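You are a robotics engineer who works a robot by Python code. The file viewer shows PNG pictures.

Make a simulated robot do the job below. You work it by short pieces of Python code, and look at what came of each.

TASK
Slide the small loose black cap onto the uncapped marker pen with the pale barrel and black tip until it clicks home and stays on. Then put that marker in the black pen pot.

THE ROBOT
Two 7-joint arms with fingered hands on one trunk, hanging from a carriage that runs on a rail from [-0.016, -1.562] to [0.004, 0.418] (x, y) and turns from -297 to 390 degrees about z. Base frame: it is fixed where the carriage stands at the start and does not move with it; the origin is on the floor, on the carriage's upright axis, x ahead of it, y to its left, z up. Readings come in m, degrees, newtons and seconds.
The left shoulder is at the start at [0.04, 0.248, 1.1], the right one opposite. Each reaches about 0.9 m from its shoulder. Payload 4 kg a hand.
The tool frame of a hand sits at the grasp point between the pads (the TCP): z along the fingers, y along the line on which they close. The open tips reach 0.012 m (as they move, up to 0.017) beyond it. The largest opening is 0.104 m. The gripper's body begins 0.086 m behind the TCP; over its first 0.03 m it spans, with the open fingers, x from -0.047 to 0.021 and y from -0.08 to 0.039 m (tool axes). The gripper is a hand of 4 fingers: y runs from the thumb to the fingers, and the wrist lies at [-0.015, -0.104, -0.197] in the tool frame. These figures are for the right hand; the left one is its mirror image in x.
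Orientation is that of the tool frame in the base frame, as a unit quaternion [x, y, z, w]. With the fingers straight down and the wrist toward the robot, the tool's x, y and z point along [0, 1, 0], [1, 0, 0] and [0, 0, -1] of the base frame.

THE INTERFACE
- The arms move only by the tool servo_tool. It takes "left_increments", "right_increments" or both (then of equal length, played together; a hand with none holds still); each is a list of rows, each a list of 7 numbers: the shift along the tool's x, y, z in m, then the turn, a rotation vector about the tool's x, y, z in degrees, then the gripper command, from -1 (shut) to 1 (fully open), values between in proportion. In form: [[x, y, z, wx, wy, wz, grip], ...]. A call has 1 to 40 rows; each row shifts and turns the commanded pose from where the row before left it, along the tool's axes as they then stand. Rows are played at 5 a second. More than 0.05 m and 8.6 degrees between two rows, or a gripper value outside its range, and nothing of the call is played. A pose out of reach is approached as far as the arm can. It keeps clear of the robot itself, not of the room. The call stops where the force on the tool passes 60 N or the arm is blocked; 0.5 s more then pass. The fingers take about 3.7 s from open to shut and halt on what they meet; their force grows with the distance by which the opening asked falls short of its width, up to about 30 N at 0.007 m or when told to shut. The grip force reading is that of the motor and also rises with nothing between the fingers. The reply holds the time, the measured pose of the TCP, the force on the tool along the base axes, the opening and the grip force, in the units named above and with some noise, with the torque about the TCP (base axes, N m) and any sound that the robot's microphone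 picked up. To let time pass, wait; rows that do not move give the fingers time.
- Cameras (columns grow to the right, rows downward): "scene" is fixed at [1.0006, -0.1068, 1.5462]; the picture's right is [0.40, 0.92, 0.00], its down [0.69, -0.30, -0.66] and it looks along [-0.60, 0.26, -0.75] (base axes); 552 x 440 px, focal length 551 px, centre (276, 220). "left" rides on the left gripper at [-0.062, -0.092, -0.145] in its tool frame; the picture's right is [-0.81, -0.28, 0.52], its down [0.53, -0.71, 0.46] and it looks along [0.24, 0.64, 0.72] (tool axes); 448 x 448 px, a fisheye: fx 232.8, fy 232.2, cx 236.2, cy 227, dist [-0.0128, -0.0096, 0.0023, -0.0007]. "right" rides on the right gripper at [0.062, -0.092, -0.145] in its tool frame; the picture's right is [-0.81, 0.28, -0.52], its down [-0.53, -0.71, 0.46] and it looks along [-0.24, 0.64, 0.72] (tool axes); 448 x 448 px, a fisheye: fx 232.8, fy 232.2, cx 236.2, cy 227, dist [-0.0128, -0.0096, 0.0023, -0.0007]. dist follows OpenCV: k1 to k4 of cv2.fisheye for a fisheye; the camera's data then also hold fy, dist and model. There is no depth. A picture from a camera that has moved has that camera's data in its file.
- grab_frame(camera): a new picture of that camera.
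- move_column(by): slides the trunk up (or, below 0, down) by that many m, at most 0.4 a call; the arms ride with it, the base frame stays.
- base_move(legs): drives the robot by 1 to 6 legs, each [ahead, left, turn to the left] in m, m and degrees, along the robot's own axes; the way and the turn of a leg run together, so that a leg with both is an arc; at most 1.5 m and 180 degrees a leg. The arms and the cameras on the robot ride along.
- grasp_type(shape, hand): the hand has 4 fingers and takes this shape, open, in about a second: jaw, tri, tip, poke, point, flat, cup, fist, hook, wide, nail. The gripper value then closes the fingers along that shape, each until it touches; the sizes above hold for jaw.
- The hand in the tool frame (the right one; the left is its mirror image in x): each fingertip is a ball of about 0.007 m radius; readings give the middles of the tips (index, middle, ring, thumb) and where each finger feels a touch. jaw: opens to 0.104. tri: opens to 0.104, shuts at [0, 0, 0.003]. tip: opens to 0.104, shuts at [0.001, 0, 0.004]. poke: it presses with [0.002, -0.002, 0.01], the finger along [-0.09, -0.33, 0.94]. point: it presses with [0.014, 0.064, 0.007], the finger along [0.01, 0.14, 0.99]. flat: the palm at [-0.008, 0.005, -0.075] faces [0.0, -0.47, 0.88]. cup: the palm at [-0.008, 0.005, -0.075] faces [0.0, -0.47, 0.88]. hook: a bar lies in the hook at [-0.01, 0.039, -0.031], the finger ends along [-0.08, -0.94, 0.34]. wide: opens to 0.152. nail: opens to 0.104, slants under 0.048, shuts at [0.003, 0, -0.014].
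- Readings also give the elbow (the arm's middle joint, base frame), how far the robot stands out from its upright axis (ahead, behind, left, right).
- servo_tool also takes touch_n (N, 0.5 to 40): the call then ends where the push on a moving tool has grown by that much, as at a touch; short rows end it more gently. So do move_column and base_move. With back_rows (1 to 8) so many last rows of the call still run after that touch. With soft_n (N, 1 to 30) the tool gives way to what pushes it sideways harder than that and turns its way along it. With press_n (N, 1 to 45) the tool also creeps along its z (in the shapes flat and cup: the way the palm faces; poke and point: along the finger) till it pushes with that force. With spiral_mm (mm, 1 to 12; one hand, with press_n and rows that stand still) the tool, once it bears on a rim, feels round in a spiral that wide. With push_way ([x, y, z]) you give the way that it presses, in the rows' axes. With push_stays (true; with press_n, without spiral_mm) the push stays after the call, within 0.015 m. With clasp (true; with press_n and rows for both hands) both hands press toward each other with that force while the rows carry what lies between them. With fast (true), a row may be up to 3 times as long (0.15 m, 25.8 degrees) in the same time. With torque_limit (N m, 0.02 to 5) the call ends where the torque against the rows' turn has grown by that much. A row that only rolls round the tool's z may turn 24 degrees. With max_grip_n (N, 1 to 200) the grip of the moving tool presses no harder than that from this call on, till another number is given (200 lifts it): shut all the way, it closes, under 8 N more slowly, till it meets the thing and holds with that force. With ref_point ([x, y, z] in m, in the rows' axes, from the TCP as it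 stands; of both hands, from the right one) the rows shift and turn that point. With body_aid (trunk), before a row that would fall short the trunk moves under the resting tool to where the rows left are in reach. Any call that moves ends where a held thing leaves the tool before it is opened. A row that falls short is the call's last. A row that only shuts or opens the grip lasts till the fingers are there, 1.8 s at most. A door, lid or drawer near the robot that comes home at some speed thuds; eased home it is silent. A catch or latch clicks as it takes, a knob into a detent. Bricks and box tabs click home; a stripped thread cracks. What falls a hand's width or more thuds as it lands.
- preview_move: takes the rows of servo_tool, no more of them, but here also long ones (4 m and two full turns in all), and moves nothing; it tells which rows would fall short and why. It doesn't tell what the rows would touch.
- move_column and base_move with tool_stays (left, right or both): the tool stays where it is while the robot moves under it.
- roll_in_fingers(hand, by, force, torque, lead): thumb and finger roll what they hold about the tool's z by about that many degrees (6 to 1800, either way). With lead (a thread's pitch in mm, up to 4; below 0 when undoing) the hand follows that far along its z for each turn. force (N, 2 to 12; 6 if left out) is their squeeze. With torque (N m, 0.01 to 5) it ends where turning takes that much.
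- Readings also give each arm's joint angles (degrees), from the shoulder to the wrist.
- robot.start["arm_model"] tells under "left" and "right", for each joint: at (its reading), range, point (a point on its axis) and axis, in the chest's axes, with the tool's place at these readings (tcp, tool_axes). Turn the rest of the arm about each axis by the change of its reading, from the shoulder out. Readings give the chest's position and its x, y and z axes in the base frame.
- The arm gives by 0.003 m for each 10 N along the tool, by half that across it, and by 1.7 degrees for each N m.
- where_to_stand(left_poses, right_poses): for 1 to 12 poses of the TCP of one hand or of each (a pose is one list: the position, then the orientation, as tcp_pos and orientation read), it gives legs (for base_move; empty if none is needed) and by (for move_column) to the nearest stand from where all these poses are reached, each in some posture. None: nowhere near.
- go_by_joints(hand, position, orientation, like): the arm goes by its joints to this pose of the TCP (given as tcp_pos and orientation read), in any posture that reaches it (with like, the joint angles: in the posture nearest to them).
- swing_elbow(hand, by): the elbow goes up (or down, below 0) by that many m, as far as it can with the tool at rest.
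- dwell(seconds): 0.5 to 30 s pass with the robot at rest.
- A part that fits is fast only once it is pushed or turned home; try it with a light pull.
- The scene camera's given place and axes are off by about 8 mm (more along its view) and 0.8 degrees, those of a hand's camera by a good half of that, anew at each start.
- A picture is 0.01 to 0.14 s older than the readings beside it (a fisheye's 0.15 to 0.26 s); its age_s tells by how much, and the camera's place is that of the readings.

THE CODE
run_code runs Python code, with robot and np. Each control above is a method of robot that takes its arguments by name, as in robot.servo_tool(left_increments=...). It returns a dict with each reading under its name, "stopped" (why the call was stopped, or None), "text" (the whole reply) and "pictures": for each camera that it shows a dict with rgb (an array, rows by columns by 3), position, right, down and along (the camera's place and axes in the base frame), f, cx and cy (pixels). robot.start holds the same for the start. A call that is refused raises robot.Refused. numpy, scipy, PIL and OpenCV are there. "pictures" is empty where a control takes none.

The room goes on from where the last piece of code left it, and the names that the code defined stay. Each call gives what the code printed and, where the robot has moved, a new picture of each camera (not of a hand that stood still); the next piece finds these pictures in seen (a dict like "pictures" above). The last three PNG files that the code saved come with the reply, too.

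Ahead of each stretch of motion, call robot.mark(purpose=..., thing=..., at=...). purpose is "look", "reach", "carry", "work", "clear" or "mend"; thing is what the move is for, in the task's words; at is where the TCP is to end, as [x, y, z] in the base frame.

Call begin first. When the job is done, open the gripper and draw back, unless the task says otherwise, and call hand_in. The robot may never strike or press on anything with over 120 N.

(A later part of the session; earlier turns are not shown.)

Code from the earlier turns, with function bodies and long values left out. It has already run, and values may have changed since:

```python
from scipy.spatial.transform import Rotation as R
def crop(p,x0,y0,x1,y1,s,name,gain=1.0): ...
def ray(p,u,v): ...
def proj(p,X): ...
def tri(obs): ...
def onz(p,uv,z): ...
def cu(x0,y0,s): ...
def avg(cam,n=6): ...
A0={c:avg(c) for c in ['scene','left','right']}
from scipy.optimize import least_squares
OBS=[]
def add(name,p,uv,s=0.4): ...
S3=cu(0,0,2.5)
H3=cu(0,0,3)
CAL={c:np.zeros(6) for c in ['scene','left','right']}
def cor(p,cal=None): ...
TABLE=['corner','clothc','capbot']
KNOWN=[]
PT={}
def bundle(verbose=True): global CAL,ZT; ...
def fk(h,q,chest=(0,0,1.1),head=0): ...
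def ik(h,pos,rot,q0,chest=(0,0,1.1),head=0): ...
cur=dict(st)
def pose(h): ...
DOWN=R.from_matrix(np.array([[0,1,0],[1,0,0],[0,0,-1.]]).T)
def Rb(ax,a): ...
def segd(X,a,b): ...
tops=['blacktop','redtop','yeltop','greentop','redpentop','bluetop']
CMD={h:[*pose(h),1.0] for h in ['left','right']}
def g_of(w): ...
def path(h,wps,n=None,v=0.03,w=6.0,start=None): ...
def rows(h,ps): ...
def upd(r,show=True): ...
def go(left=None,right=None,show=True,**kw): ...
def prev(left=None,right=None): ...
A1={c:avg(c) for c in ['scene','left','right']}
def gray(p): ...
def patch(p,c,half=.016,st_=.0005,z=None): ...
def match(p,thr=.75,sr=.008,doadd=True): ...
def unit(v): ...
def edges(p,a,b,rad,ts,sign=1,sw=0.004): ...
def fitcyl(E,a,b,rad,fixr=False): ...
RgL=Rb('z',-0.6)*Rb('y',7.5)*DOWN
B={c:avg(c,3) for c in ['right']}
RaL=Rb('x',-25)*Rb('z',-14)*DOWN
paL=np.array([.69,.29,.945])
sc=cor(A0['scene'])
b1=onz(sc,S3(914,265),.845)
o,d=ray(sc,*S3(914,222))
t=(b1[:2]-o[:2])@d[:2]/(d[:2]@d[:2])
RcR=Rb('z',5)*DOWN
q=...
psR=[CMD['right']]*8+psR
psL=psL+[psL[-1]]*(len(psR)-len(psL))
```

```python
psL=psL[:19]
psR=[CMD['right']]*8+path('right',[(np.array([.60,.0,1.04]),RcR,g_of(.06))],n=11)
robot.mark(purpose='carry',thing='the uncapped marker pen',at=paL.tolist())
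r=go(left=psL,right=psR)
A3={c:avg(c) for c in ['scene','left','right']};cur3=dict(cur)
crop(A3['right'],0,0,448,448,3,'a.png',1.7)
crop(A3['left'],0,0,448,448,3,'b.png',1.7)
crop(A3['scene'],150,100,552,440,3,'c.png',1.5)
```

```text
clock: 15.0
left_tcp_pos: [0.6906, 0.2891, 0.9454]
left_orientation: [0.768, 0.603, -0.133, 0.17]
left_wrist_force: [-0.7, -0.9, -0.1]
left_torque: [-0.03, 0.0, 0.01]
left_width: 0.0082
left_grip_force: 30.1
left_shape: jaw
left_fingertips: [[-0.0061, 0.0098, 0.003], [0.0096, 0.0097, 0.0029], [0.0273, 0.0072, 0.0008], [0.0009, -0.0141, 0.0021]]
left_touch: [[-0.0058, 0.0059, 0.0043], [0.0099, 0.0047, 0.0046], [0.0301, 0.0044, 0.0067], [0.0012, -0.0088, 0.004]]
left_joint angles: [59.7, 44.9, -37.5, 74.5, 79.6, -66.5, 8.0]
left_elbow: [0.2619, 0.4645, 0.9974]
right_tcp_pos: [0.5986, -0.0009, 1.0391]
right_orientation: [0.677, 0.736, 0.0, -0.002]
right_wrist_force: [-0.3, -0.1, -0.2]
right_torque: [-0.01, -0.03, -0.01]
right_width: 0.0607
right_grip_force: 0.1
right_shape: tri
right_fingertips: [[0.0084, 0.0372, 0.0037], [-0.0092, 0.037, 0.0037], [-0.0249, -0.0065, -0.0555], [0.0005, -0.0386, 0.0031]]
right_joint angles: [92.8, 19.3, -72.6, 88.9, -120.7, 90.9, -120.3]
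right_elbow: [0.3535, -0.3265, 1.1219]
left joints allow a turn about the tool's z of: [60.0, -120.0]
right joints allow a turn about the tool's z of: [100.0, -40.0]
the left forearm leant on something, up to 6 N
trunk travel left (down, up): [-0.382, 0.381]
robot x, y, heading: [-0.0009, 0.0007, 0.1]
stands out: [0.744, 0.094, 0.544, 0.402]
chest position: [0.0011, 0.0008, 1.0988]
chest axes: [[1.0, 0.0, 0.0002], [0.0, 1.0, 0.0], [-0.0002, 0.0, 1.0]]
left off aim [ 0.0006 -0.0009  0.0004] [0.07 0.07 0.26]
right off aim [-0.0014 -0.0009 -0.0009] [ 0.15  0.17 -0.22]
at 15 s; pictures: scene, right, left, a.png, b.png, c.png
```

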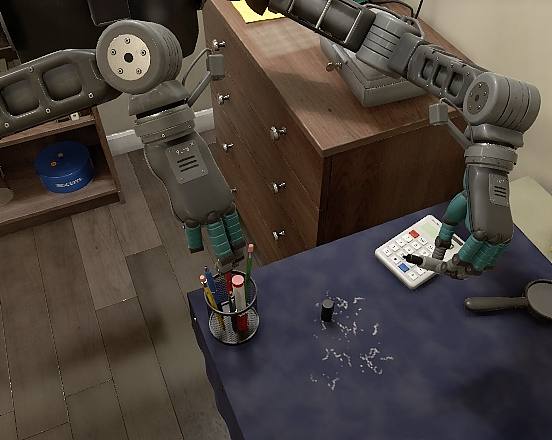

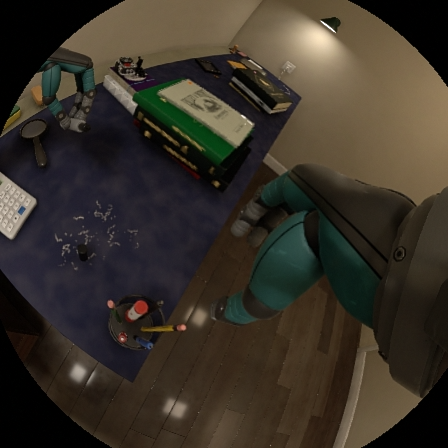

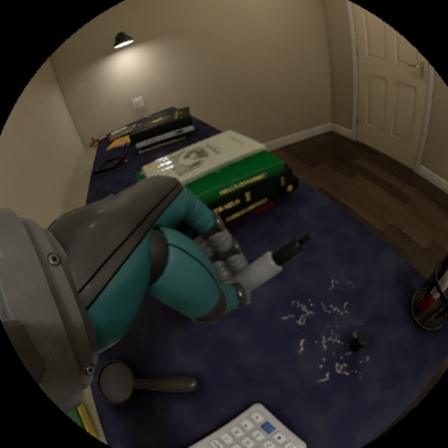

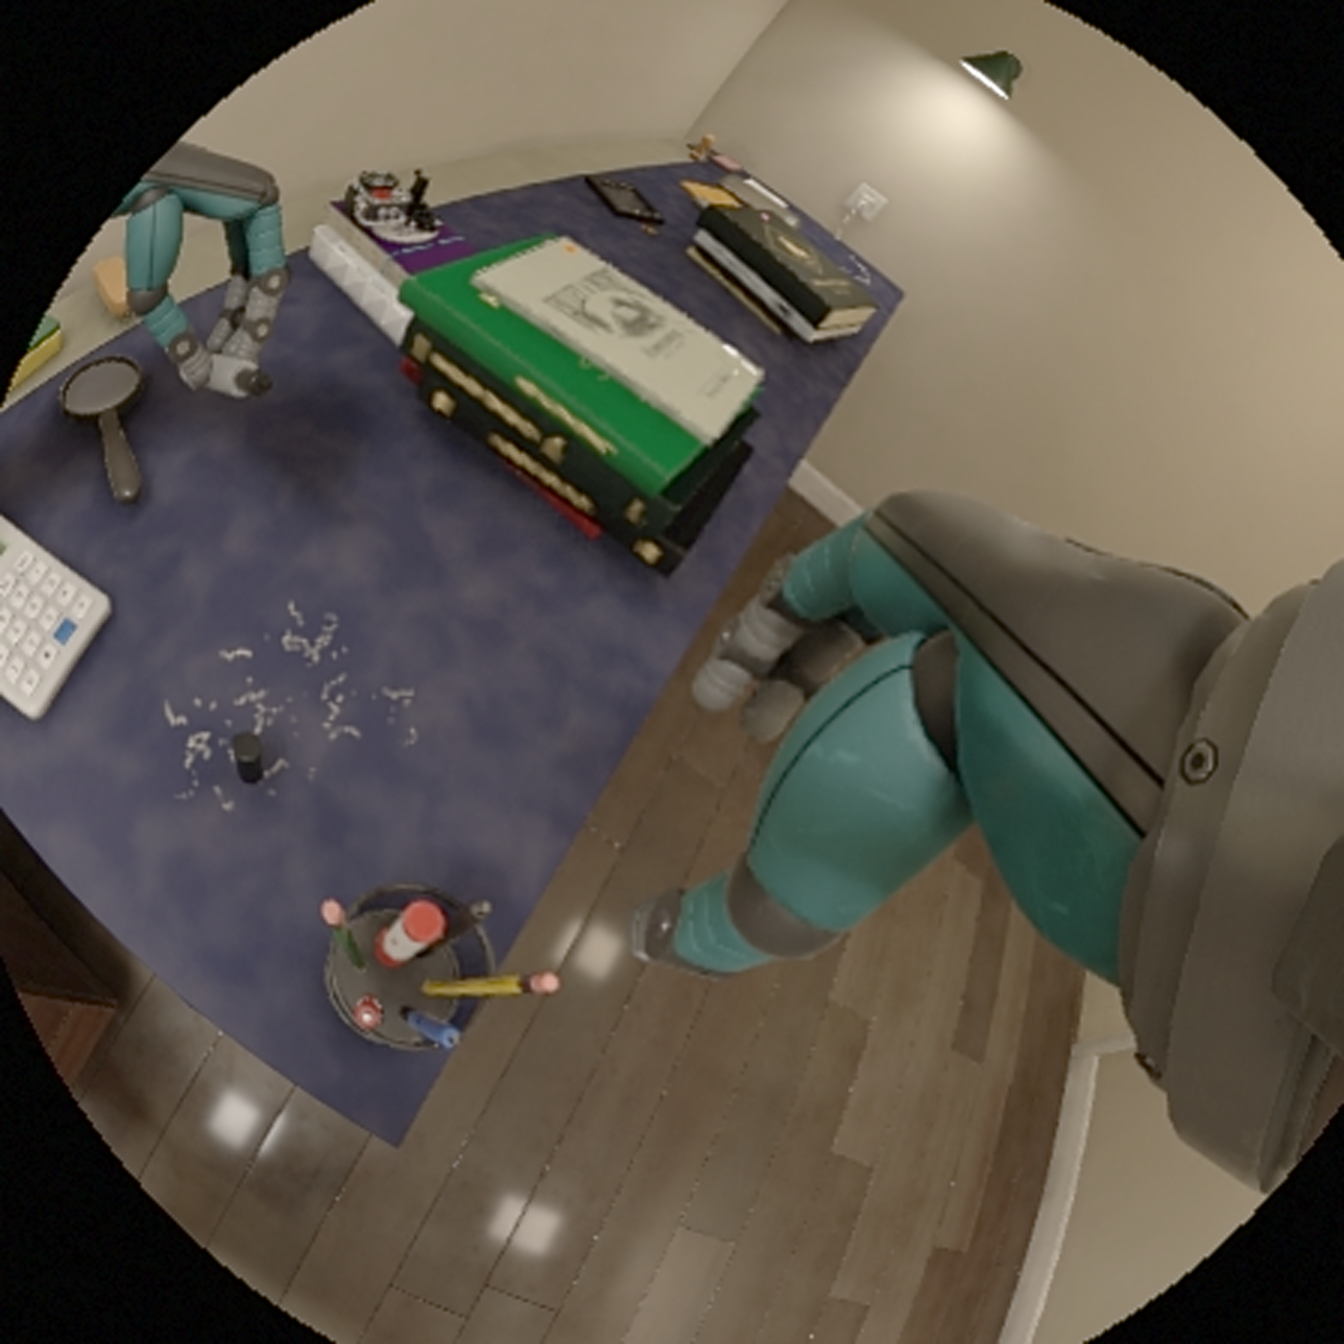

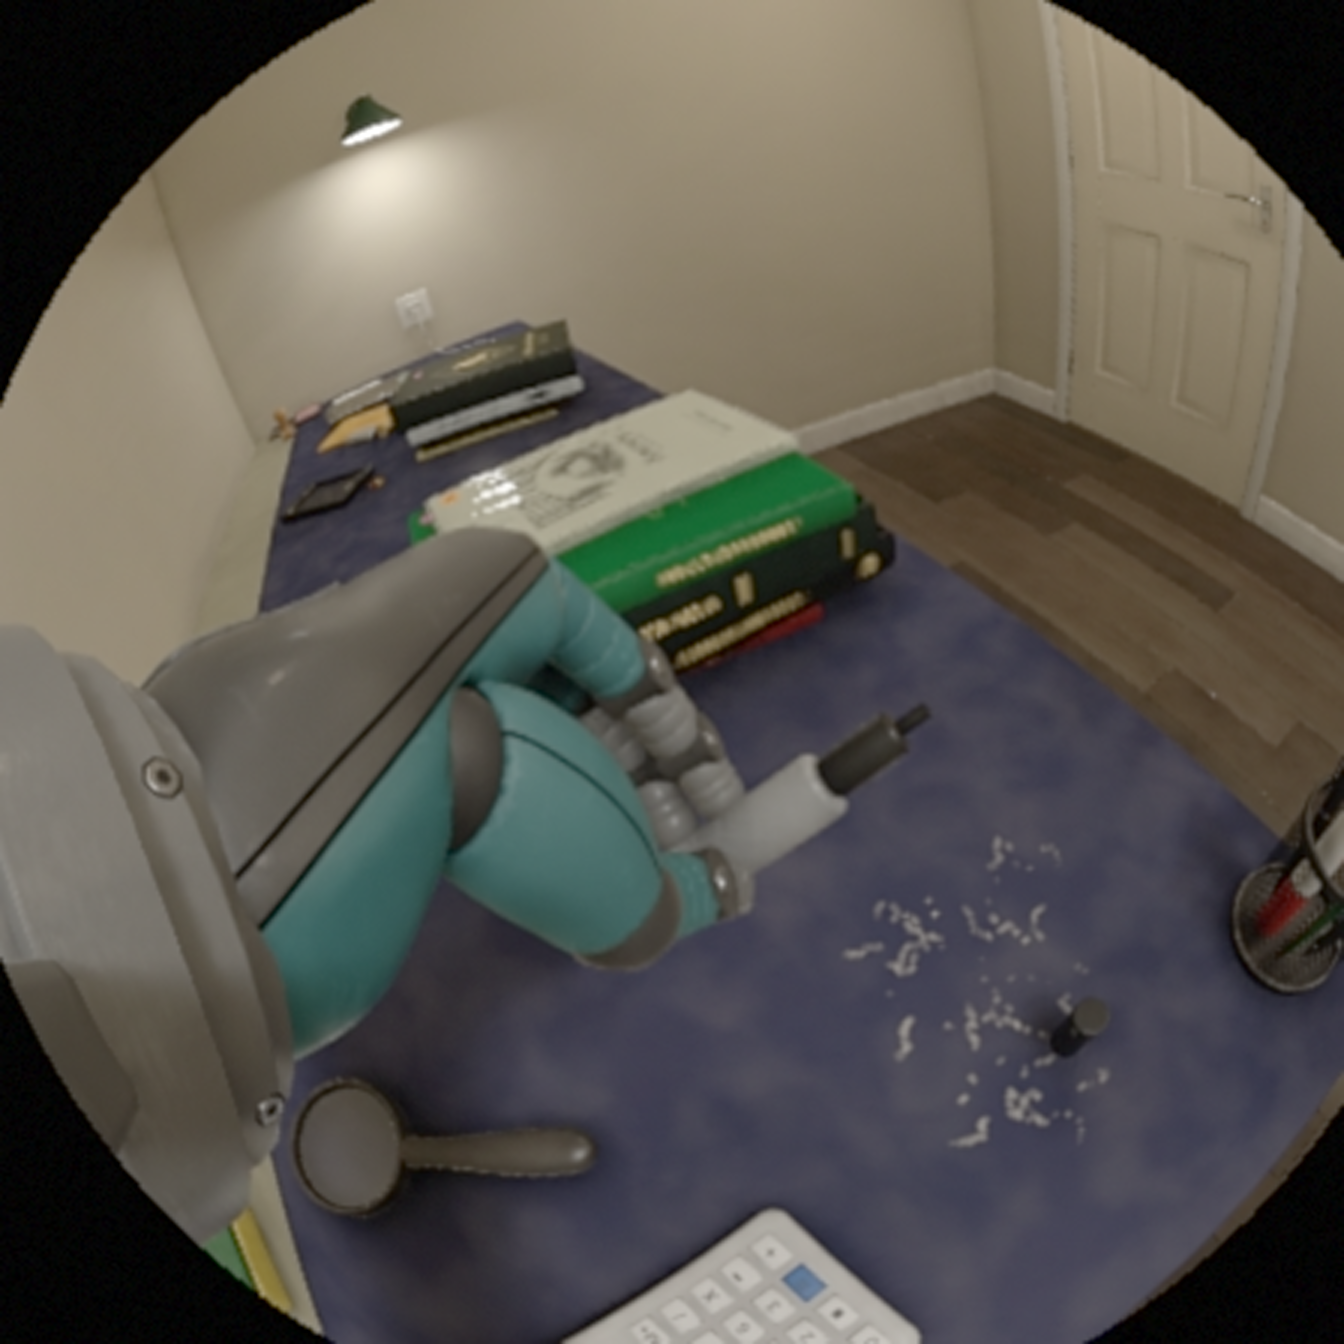

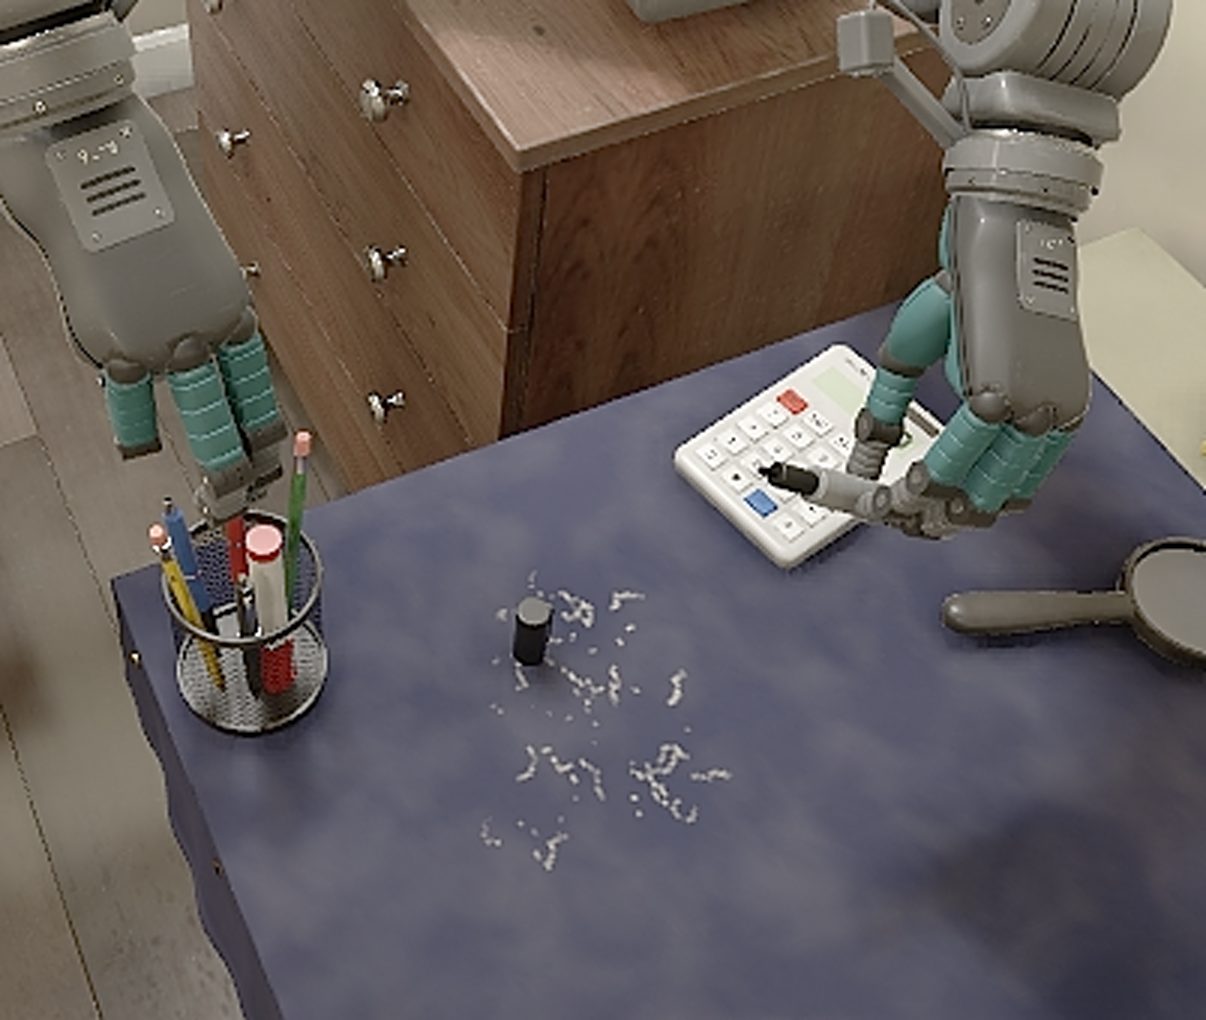

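```python
def side(ps,box,s,name,gain=1.5):
    x0,y0,x1,y1=box
    a=np.concatenate([p['rgb'][y0:y1,x0:x1] for p in ps],1)
    crop({'rgb':a},0,0,a.shape[1],a.shape[0],s,name,gain)
side([A1['scene'],A3['scene']],(290,0,470,130),4.5,'a.png')
side([A0['scene'],A3['scene']],(190,235,270,355),8,'b.png')
crop(A3['right'],95,285,200,365,12,'c.png',1.8)
```

```text
at 15 s; pictures: a.png, b.png, c.png
```

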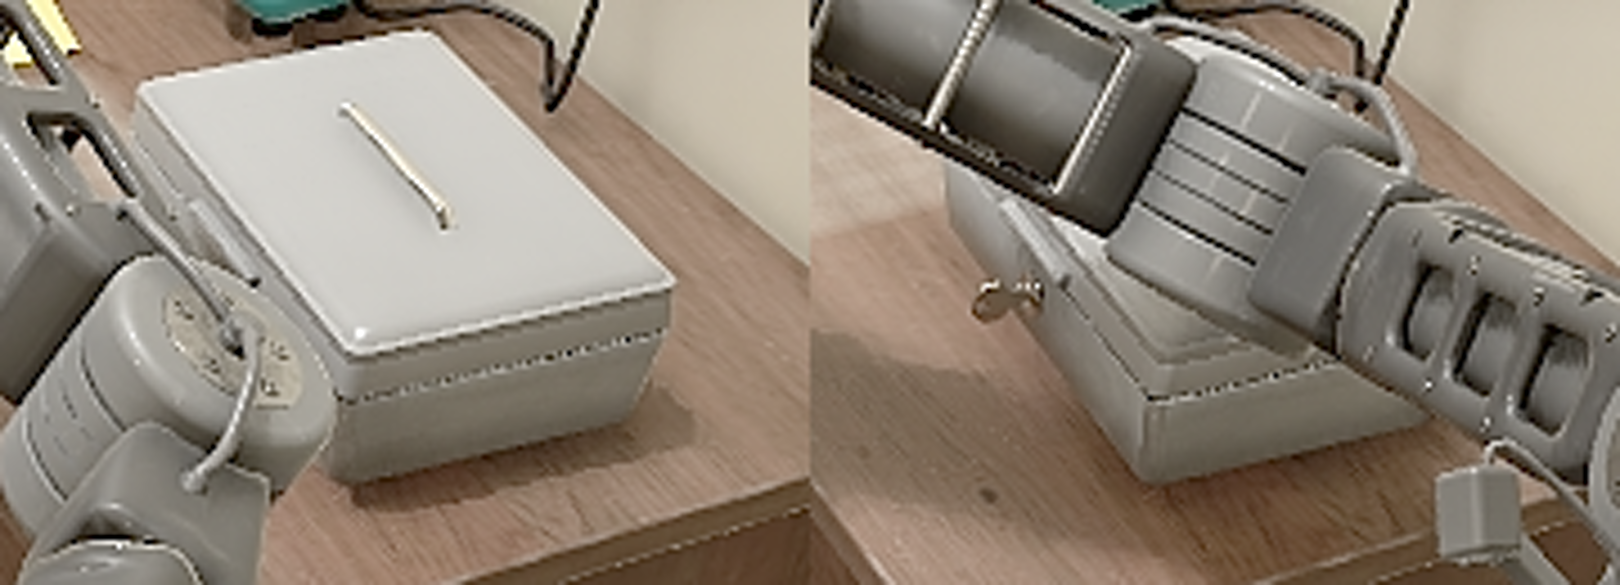

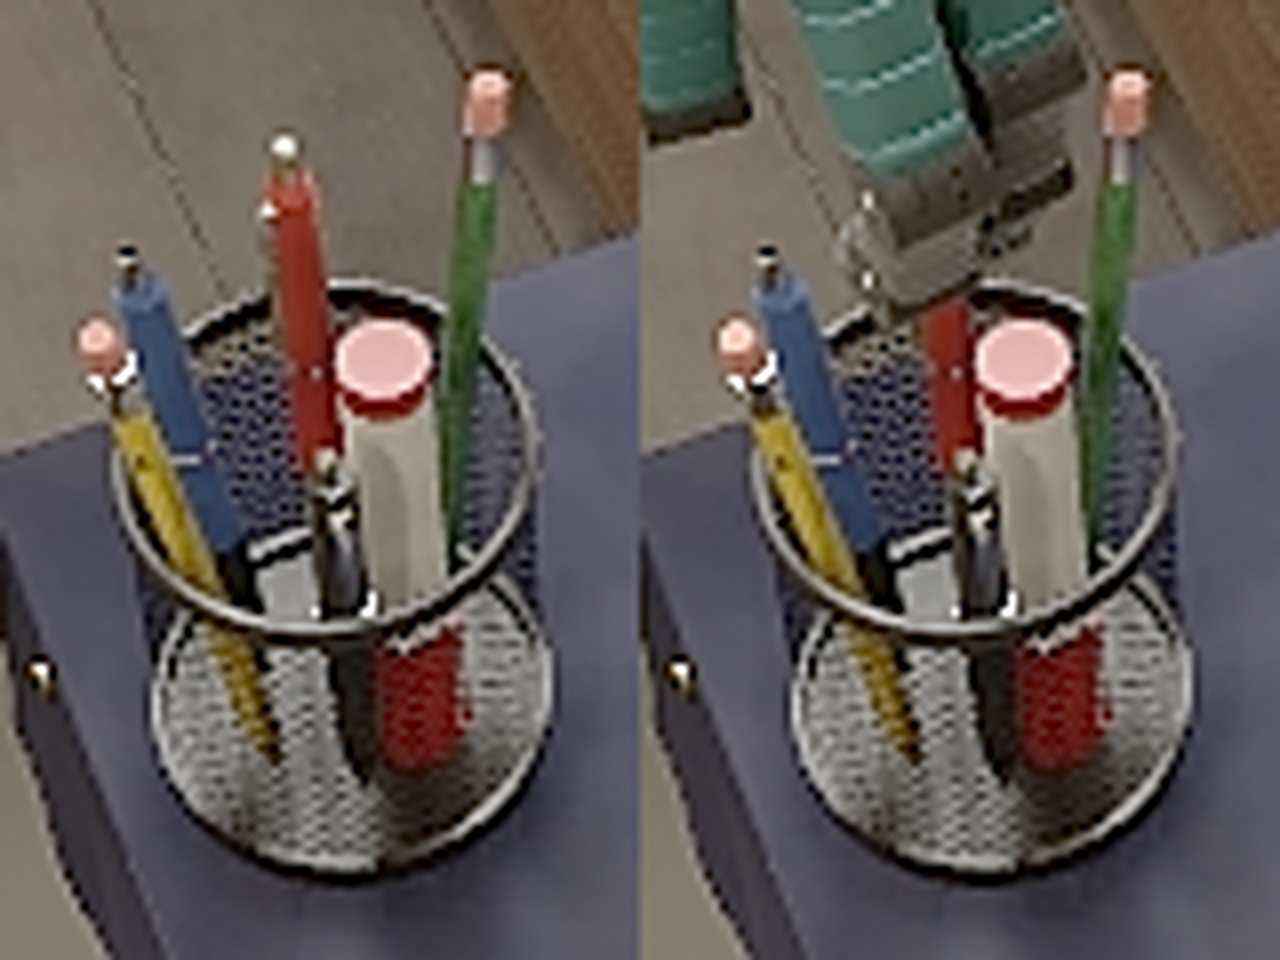

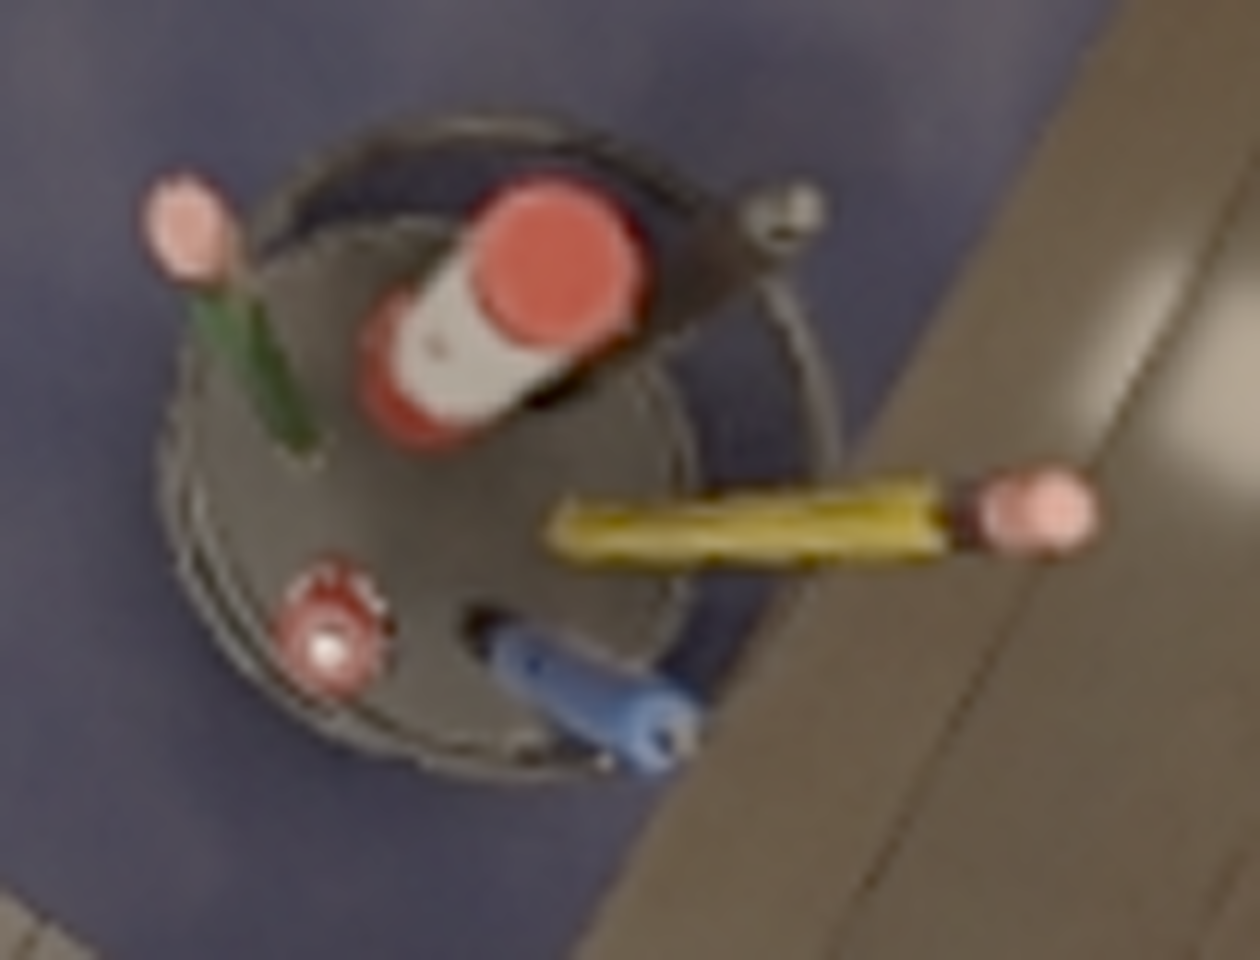

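```python
o,d=ray(sc,*cu(290,0,4.5)(355,350));t=(b1[:2]-o[:2])@d[:2]/(d[:2]@d[:2]);print('box top',o+t*d)
for k,uv in {'captop':(1093,1017),'calc_blue':(803,1283),'farcorner':(520,319),'socket':(414,308),'bookdot':(451,498),'bookc1':(693,389)}.items(): add(k,A3['left'],H3(*uv),.6)
for k,uv in {'captop':(246,745),'calc_blue':(65,632),'farcorner':(904,293),'socket':(866,200),'bookdot':(570,250),'bookc1':(764,372),'corner':(400,1146)}.items(): add(k,A3['right'],H3(*uv),.6)
C12=cu(95,285,12)
for k,uv in {'redtop':(557,262),'greentop':(182,220),'yeltop':(1060,510),'redpentop':(326,648),'bluetop':(682,735),'blacktop':(802,208)}.items(): add(k,A3['right'],C12(*uv),.4)
match(A3['left']);match(A3['right'])
pR,rR=pose('right');ft=np.array(cur['right_fingertips'])
for i,uv in [(0,(716,688)),(1,(765,718))]:
    X=pR+rR.apply(ft[i]);print(proj(cor(A3['right']),X),H3(*uv));KNOWN.append((X,A3['right'],np.array(H3(*uv)),1.2))
bundle(False)
for k in ['captop','capbot','potrim','potbot']+tops: print(k,PT[k])
```

```text
box top [0.2317 0.4512 0.914 ]
t_a 0.96 [-0.9  4.2]; t_b 0.94 [-1.   4.3]; t_c 0.95 [-1.   4.2]; t_d 0.93 [-1.2  4.4]; t_e 0.91 [-1.3  4.7]; t_f 0.91 [-1.3  4.5]; t_g 0.9 [-1.4  4.5]; t_h 0.91 [-1.6  4.9]; t_i 0.9 [-1.3  4.6]; t_j 0.92 [-1.3  4.4]; 
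t_a 0.96 [-1.8 -0.6]; t_b 0.96 [-1.8 -0.5]; t_c 0.97 [-2.3 -0.4]; t_d 0.93 [-2.2 -0.4]; t_e 0.94 [-2.5  0. ]; t_f 0.89 [-2.6 -0.3]; t_g 0.88 [-2.6 -0.2]; t_h 0.91 [-2.9  0.1]; t_i 0.94 [-2.5 -0. ]; t_j 0.93 [-2.5 -0.2]; 
[238.2534 226.1232] (238.33333333333334, 229.0)
[253.8492 236.6927] (254.66666666666666, 239.0)
cost 54.937413191256866 200 table 0.745602132626596 0.0005900520256094608
scene [ 0.0093  0.0088 -0.0069] [0.2814 0.3334 0.4944] sd [0.0025 0.0026 0.0018] [0.1622 0.1609 0.0932]
left [-0.0014 -0.0065  0.009 ] [-0.1214  0.424   0.2759] sd [0.0006 0.0006 0.0007] [0.0749 0.0551 0.0563]
right [ 0.0014 -0.0006  0.0044] [-0.7608 -0.3704 -0.5349] sd [0.0006 0.0008 0.0011] [0.092  0.0928 0.067 ]
captop [0.6039 0.1725 0.7868]
capbot [0.6046 0.1723 0.7446]
potrim [0.5531 0.0274 0.8395]
potbot [0.5529 0.0267 0.7471]
blacktop [0.5863 0.0177 0.8903]
redtop [0.5667 0.0364 0.8846]
yeltop [ 0.566  -0.0146  0.9209]
greentop [0.542  0.0689 0.9208]
redpentop [0.5176 0.036  0.8911]
bluetop [0.5295 0.001  0.8898]
at 15 s; pictures: none, as the robot has not moved
```

```python
robot.mark(purpose='mend',thing='left elbow clear of the cash box',at=paL.tolist())
r=upd(robot.swing_elbow(hand='left',by=0.06))
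```

```text
clock: 16.3
left_tcp_pos: [0.6903, 0.2886, 0.945]
left_orientation: [0.769, 0.603, -0.132, 0.169]
left_wrist_force: [-0.7, -0.2, -0.6]
left_torque: [0.0, 0.01, 0.02]
left_width: 0.0086
left_grip_force: 30.1
left_shape: jaw
left_fingertips: [[-0.0061, 0.0098, 0.003], [0.0099, 0.0091, 0.0027], [0.0273, 0.006, 0.001], [-0.0002, -0.0142, 0.0013]]
left_touch: [[-0.0061, 0.0061, 0.0046], [0.0092, 0.005, 0.0045], [0.0288, 0.0037, 0.0066], [0.0003, -0.0095, 0.0041]]
left_joint angles: [76.4, 53.3, -67.4, 74.5, 97.2, -53.7, 8.5]
left_elbow: [0.2536, 0.4923, 1.063]
right_tcp_pos: [0.5983, -0.001, 1.039]
right_orientation: [0.677, 0.736, 0.001, -0.001]
right_wrist_force: [-0.9, -0.2, -0.5]
right_torque: [0.0, 0.0, -0.01]
right_width: 0.0607
right_grip_force: 0.2
right_shape: tri
right_fingertips: [[0.0084, 0.0372, 0.0037], [-0.0092, 0.037, 0.0037], [-0.0249, -0.0065, -0.0555], [0.0005, -0.0386, 0.0031]]
right_joint angles: [92.8, 19.4, -72.6, 89.0, -120.7, 90.8, -120.3]
right_elbow: [0.3535, -0.3265, 1.1219]
the left forearm leant on something, up to 5 N
trunk travel left (down, up): [-0.382, 0.381]
robot x, y, heading: [-0.0009, 0.0007, 0.1]
stands out: [0.744, 0.094, 0.566, 0.403]
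chest position: [0.0009, 0.001, 1.099]
chest axes: [[1.0, 0.0, 0.0], [0.0, 1.0, 0.0], [0.0, 0.0, 1.0]]
at 16 s; pictures: scene
```

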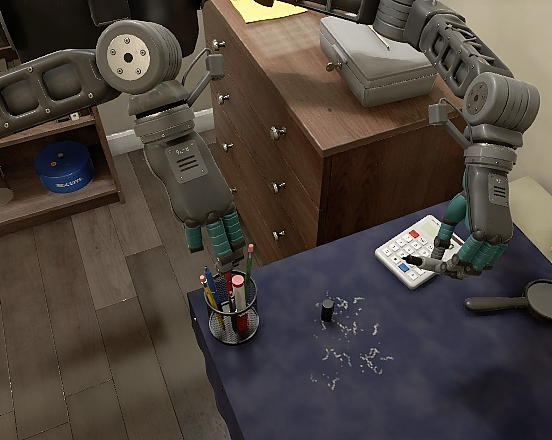

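```python
def cor(p,cal=None,dp=None):
    c=(cal or CAL)[p['cam']]+(p.get('dp',0) if dp is None else dp)
    M=np.stack([p['right'],p['down'],p['along']],1)
    q=dict(p);q['position']=p['position']+M@c[:3]
    M2=M@R.from_rotvec(c[3:]).as_matrix()
    q['right'],q['down'],q['along']=M2.T
    return q
def bundle():
    global CAL,ZT
    names=sorted({o[0] for o in OBS if sum(1 for q in OBS if q[0]==o[0])>1});ix={n:i for i,n in enumerate(names)}
    groups={}
    for o in OBS:
        if o[0] in ix: groups.setdefault(id(o[1]),[]).append(o)
    G=[(g[0][1],np.array([ix[o[0]] for o in g]),np.array([o[2] for o in g]),np.array([o[3] for o in g])) for g in groups.values()]
    n0=19+6*len(G)
    x0=np.concatenate([CAL[c] for c in ['scene','left','right']]+[[0.75],np.zeros(6*len(G))]+[tri([(cor(o[1]),o[2]) for o in OBS if o[0]==n])[0] for n in names])
    sg=np.array([.001]*3+[np.radians(.15)]*3)
    def res(x):
        cal={'scene':x[:6],'left':x[6:12],'right':x[12:18]};X=x[n0:].reshape(-1,3);D=x[19:n0].reshape(-1,6)
        r=[x[:3]/np.array([.005,.005,.009]),x[3:6]/np.radians(.5),x[6:9]/np.array([.003,.003,.005]),x[9:12]/np.radians(.3),x[12:15]/np.array([.003,.003,.005]),x[15:18]/np.radians(.3),[(x[18]-.75)/.0012]]
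        for (p,i,uv,s),d in zip(G,D):
            r.append(((np.atleast_2d(proj(cor(p,cal,d),X[i]))-uv)/s[:,None]).ravel());r.append(d/sg*(50 if p['cam']=='scene' else 1))
        for Xk,p,uv,s in KNOWN: r.append((proj(cor(p,cal,0),Xk)-uv)/s)
        r.append(np.array([(X[ix[n],2]-x[18])/.001 for n in names if n in TABLE or n.startswith('t_')]))
        return np.concatenate(r)
    s=least_squares(res,x0,loss='soft_l1',f_scale=2,x_scale=0.003,max_nfev=15)
    x=s.x;CAL={'scene':x[:6],'left':x[6:12],'right':x[12:18]};ZT=x[18]
    for n in names: PT[n]=x[n0:].reshape(-1,3)[ix[n]]
    print('cost',s.cost,len(s.fun)-len(x),'table',ZT)
    for c in CAL: print(c,CAL[c][:3],np.degrees(CAL[c][3:]))
    for g,d in zip(G,x[19:n0].reshape(-1,6)):
        if g[0]['cam']!='scene': g[0]['dp']=d;print('  ',g[0]['cam'],(d[:3]*1000).round(1),np.degrees(d[3:]).round(2))
bundle()
for k in ['captop','capbot']: print(k,PT[k])
robot.mark(purpose='reach',thing='the small loose black cap',at=[0.603,0.172,0.782])
r=go(right=path('right',[(np.array([.602,.14,.975]),RcR,g_of(.05)),(np.array([.603,.172,.90]),RcR,g_of(.043)),(np.array([.603,.172,.825]),RcR,g_of(.038))],n=13))
A4={c:avg(c) for c in ['scene','left','right']};cur4=dict(cur)
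crop(A4['right'],0,0,448,448,3,'a.png',1.7)
crop(A4['left'],220,180,448,400,6,'b.png',1.7)
```

```text
cost 32.507406585759725 201 table 0.7498548357873697
scene [ 0.0068  0.0023 -0.0096] [0.0487 0.4886 0.3951]
left [-0.0012 -0.0056  0.0045] [0.2948 0.0733 0.2482]
right [0.0013 0.0017 0.    ] [-0.3397 -0.1396 -0.2562]
   left [ 0.5  0.4 -0.6] [-0.14 -0.01  0.02]
   right [-0.1  0.6 -0.2] [-0.02 -0.03 -0.08]
   left [-0.9  0.2  0.6] [0.05 0.   0.08]
   left [ 0.5 -0.5  0.1] [ 0.1   0.04 -0.05]
   right [ 0.3 -0.6  0.2] [-0.04 -0.01  0.02]
captop [0.6035 0.1728 0.7905]
capbot [0.6043 0.1728 0.7486]
clock: 19.4
left_tcp_pos: [0.6912, 0.2889, 0.9455]
left_orientation: [0.769, 0.603, -0.132, 0.169]
left_wrist_force: [0.2, 0.3, 0.6]
left_torque: [0.01, 0.0, -0.05]
left_width: 0.0086
left_grip_force: 29.7
left_shape: jaw
left_fingertips: [[-0.0047, 0.0096, 0.0027], [0.0124, 0.0096, 0.0024], [0.0256, 0.0041, -0.0009], [-0.0005, -0.0139, 0.0029]]
left_touch: [[-0.0053, 0.0067, 0.0042], [0.0108, 0.0033, 0.0052], [0.0276, 0.001, 0.0045], [-0.0009, -0.0087, 0.004]]
left_joint angles: [76.2, 53.3, -67.3, 74.5, 97.2, -53.7, 8.5]
left_elbow: [0.2533, 0.493, 1.0622]
right_tcp_pos: [0.6016, 0.1725, 0.8254]
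right_orientation: [0.677, 0.736, -0.001, -0.001]
right_wrist_force: [-0.2, -0.3, -0.4]
right_torque: [0.0, -0.03, -0.01]
right_width: 0.0369
right_grip_force: 0.1
right_shape: tri
right_fingertips: [[0.0096, 0.0261, 0.0041], [-0.0094, 0.0263, 0.0034], [-0.0249, -0.0066, -0.0552], [-0.001, -0.0269, 0.0048]]
right_joint angles: [83.1, -8.2, -93.8, 61.9, -130.1, 70.9, -106.5]
right_elbow: [0.3567, -0.1696, 1.0603]
right joints allow a turn about the tool's z of: [30.0, -50.0]
trunk travel left (down, up): [-0.382, 0.381]
robot x, y, heading: [-0.0009, 0.0007, 0.1]
stands out: [0.744, 0.094, 0.565, 0.312]
chest position: [0.0003, 0.0002, 1.1013]
chest axes: [[1.0, 0.0, -0.0001], [0.0, 1.0, 0.0], [0.0001, 0.0, 1.0]]
right off aim [-0.0014  0.0005  0.0004] [-0.01  0.16 -0.22]
at 19 s; pictures: scene, right, a.png, b.png
```

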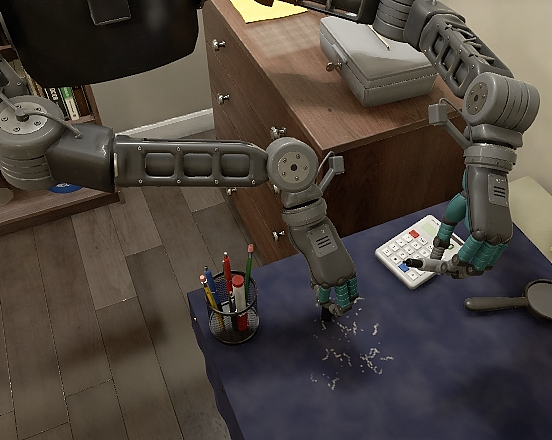

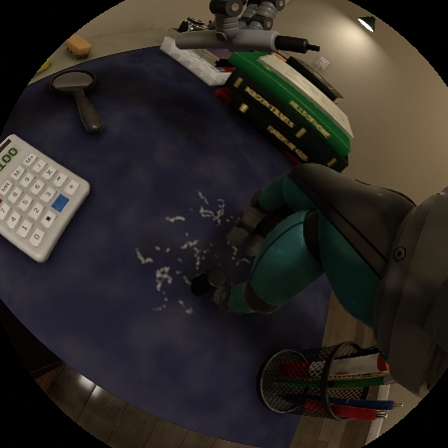

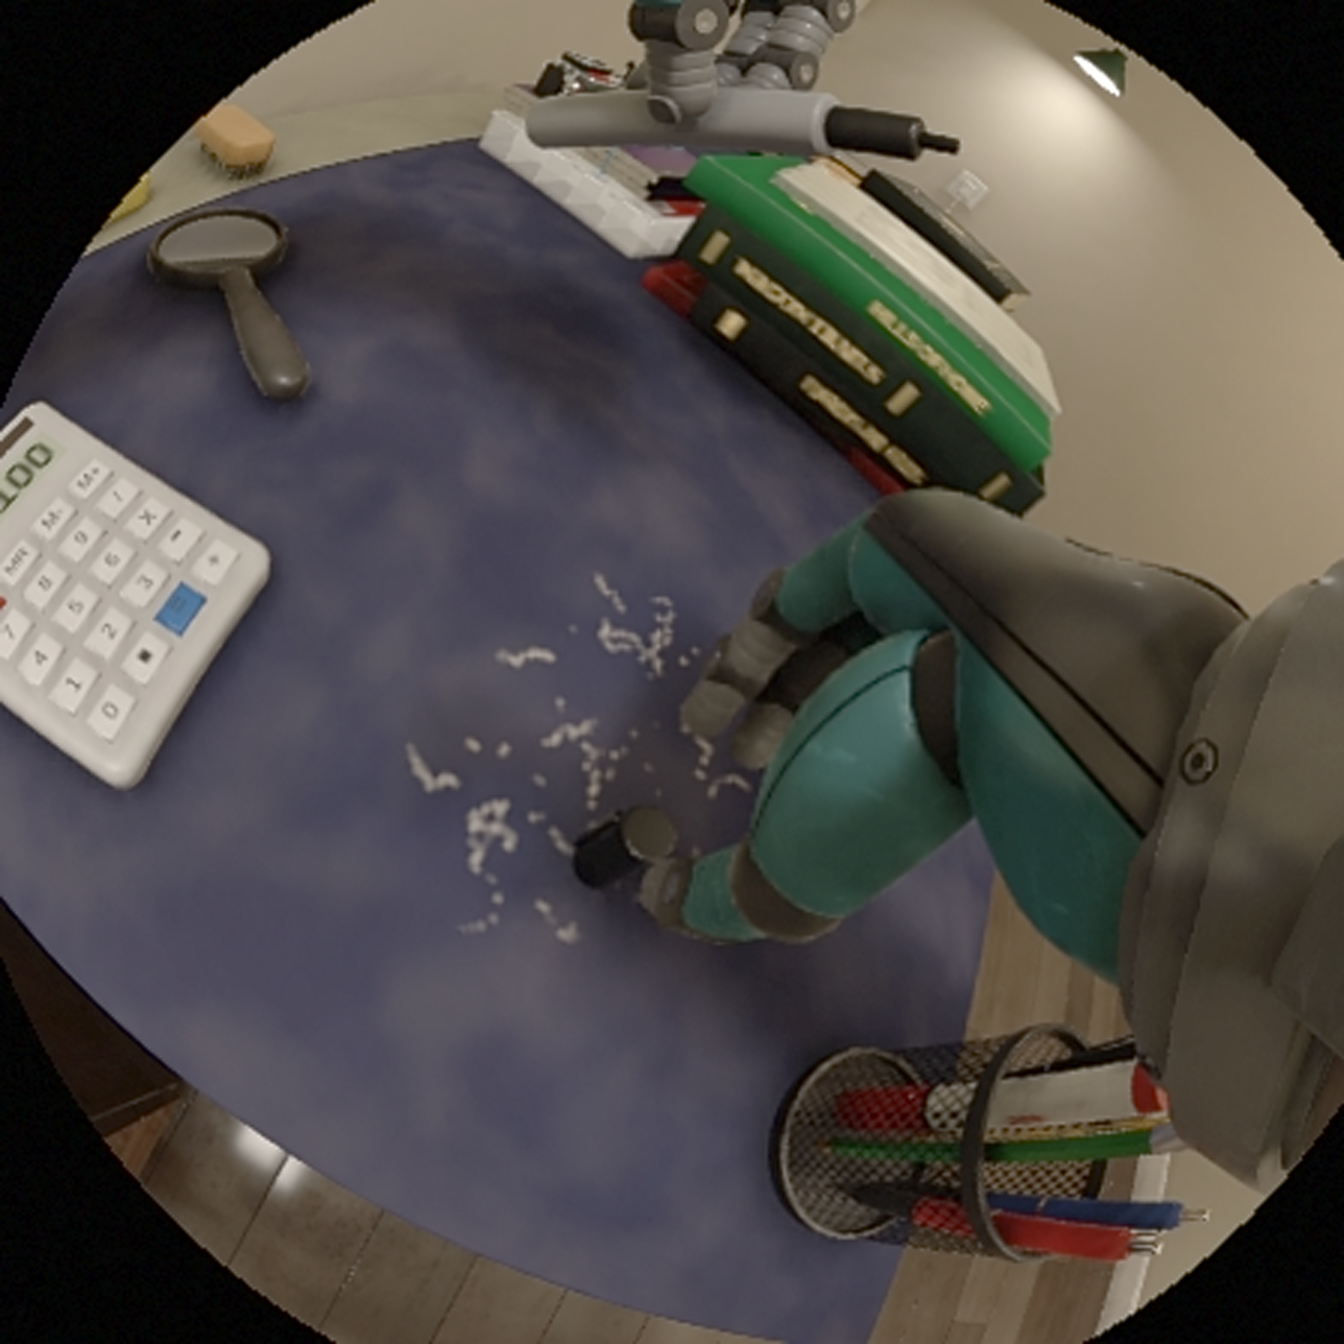

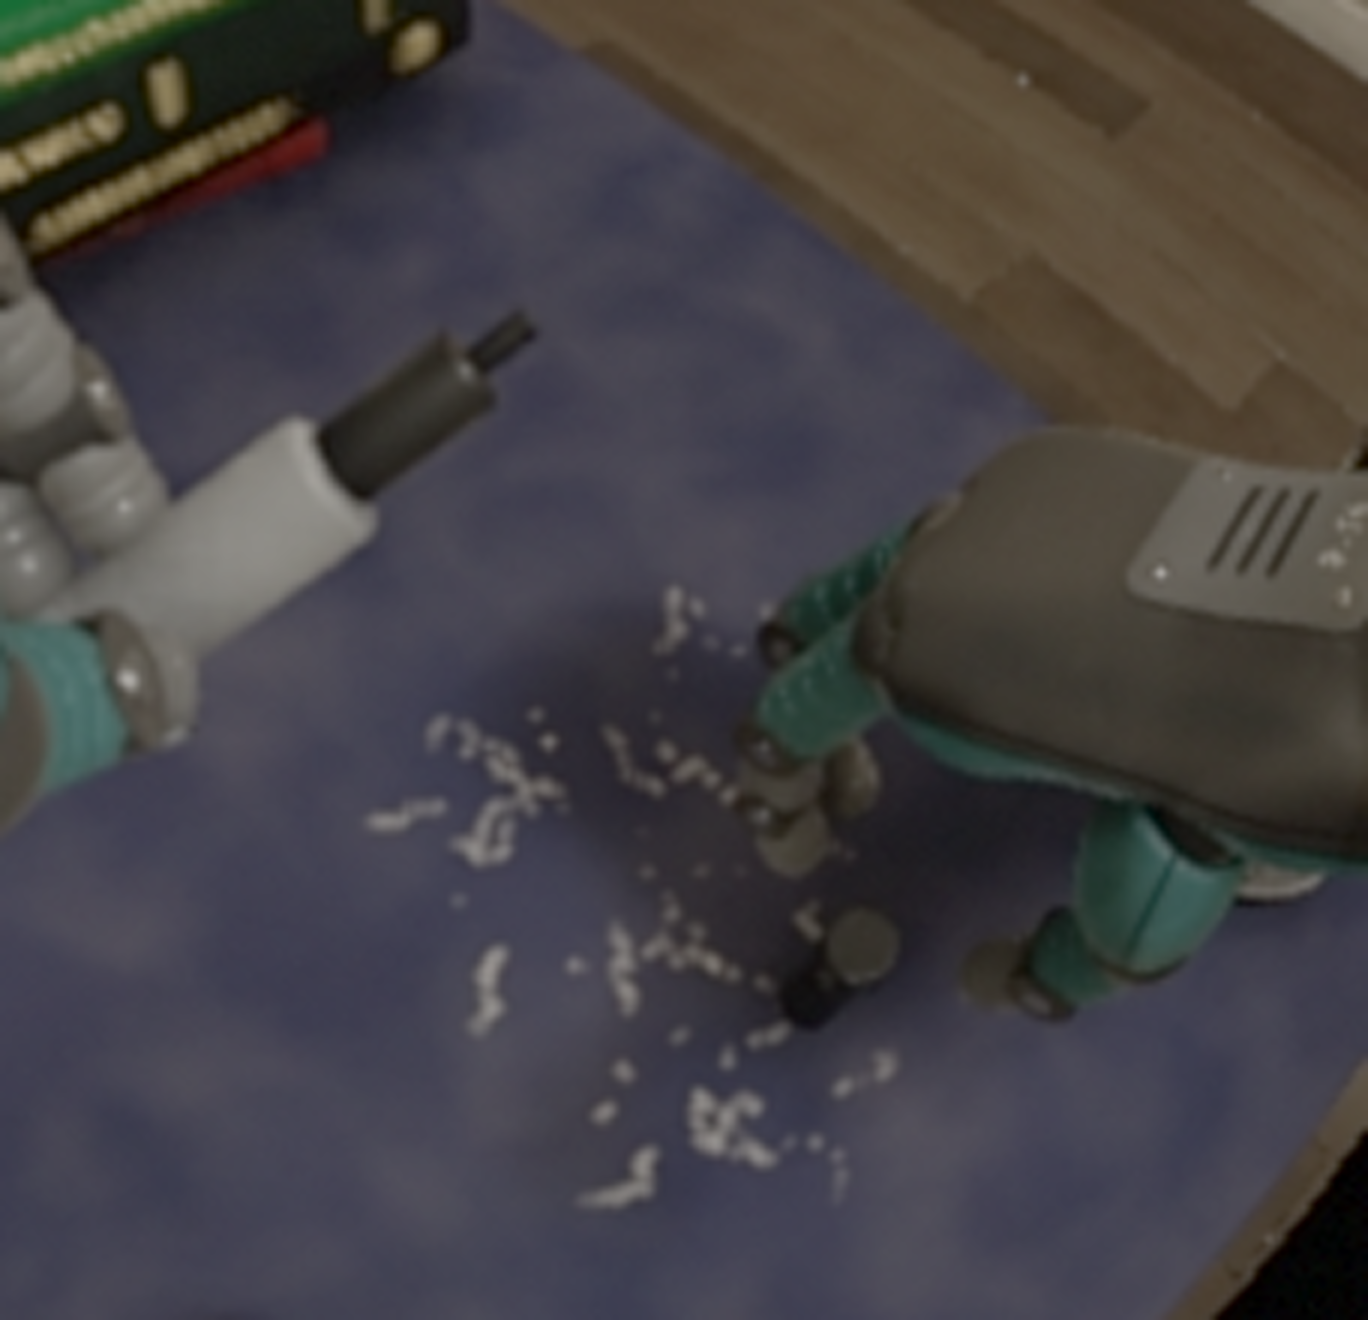

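```python
crop(A4['right'],180,215,280,320,12,'a.png',2.0)
crop(A4['right'],165,10,330,70,9,'b.png',1.8)
crop(A4['scene'],395,240,475,290,16,'c.png',1.5)
```

```text
at 19 s; pictures: a.png, b.png, c.png
```

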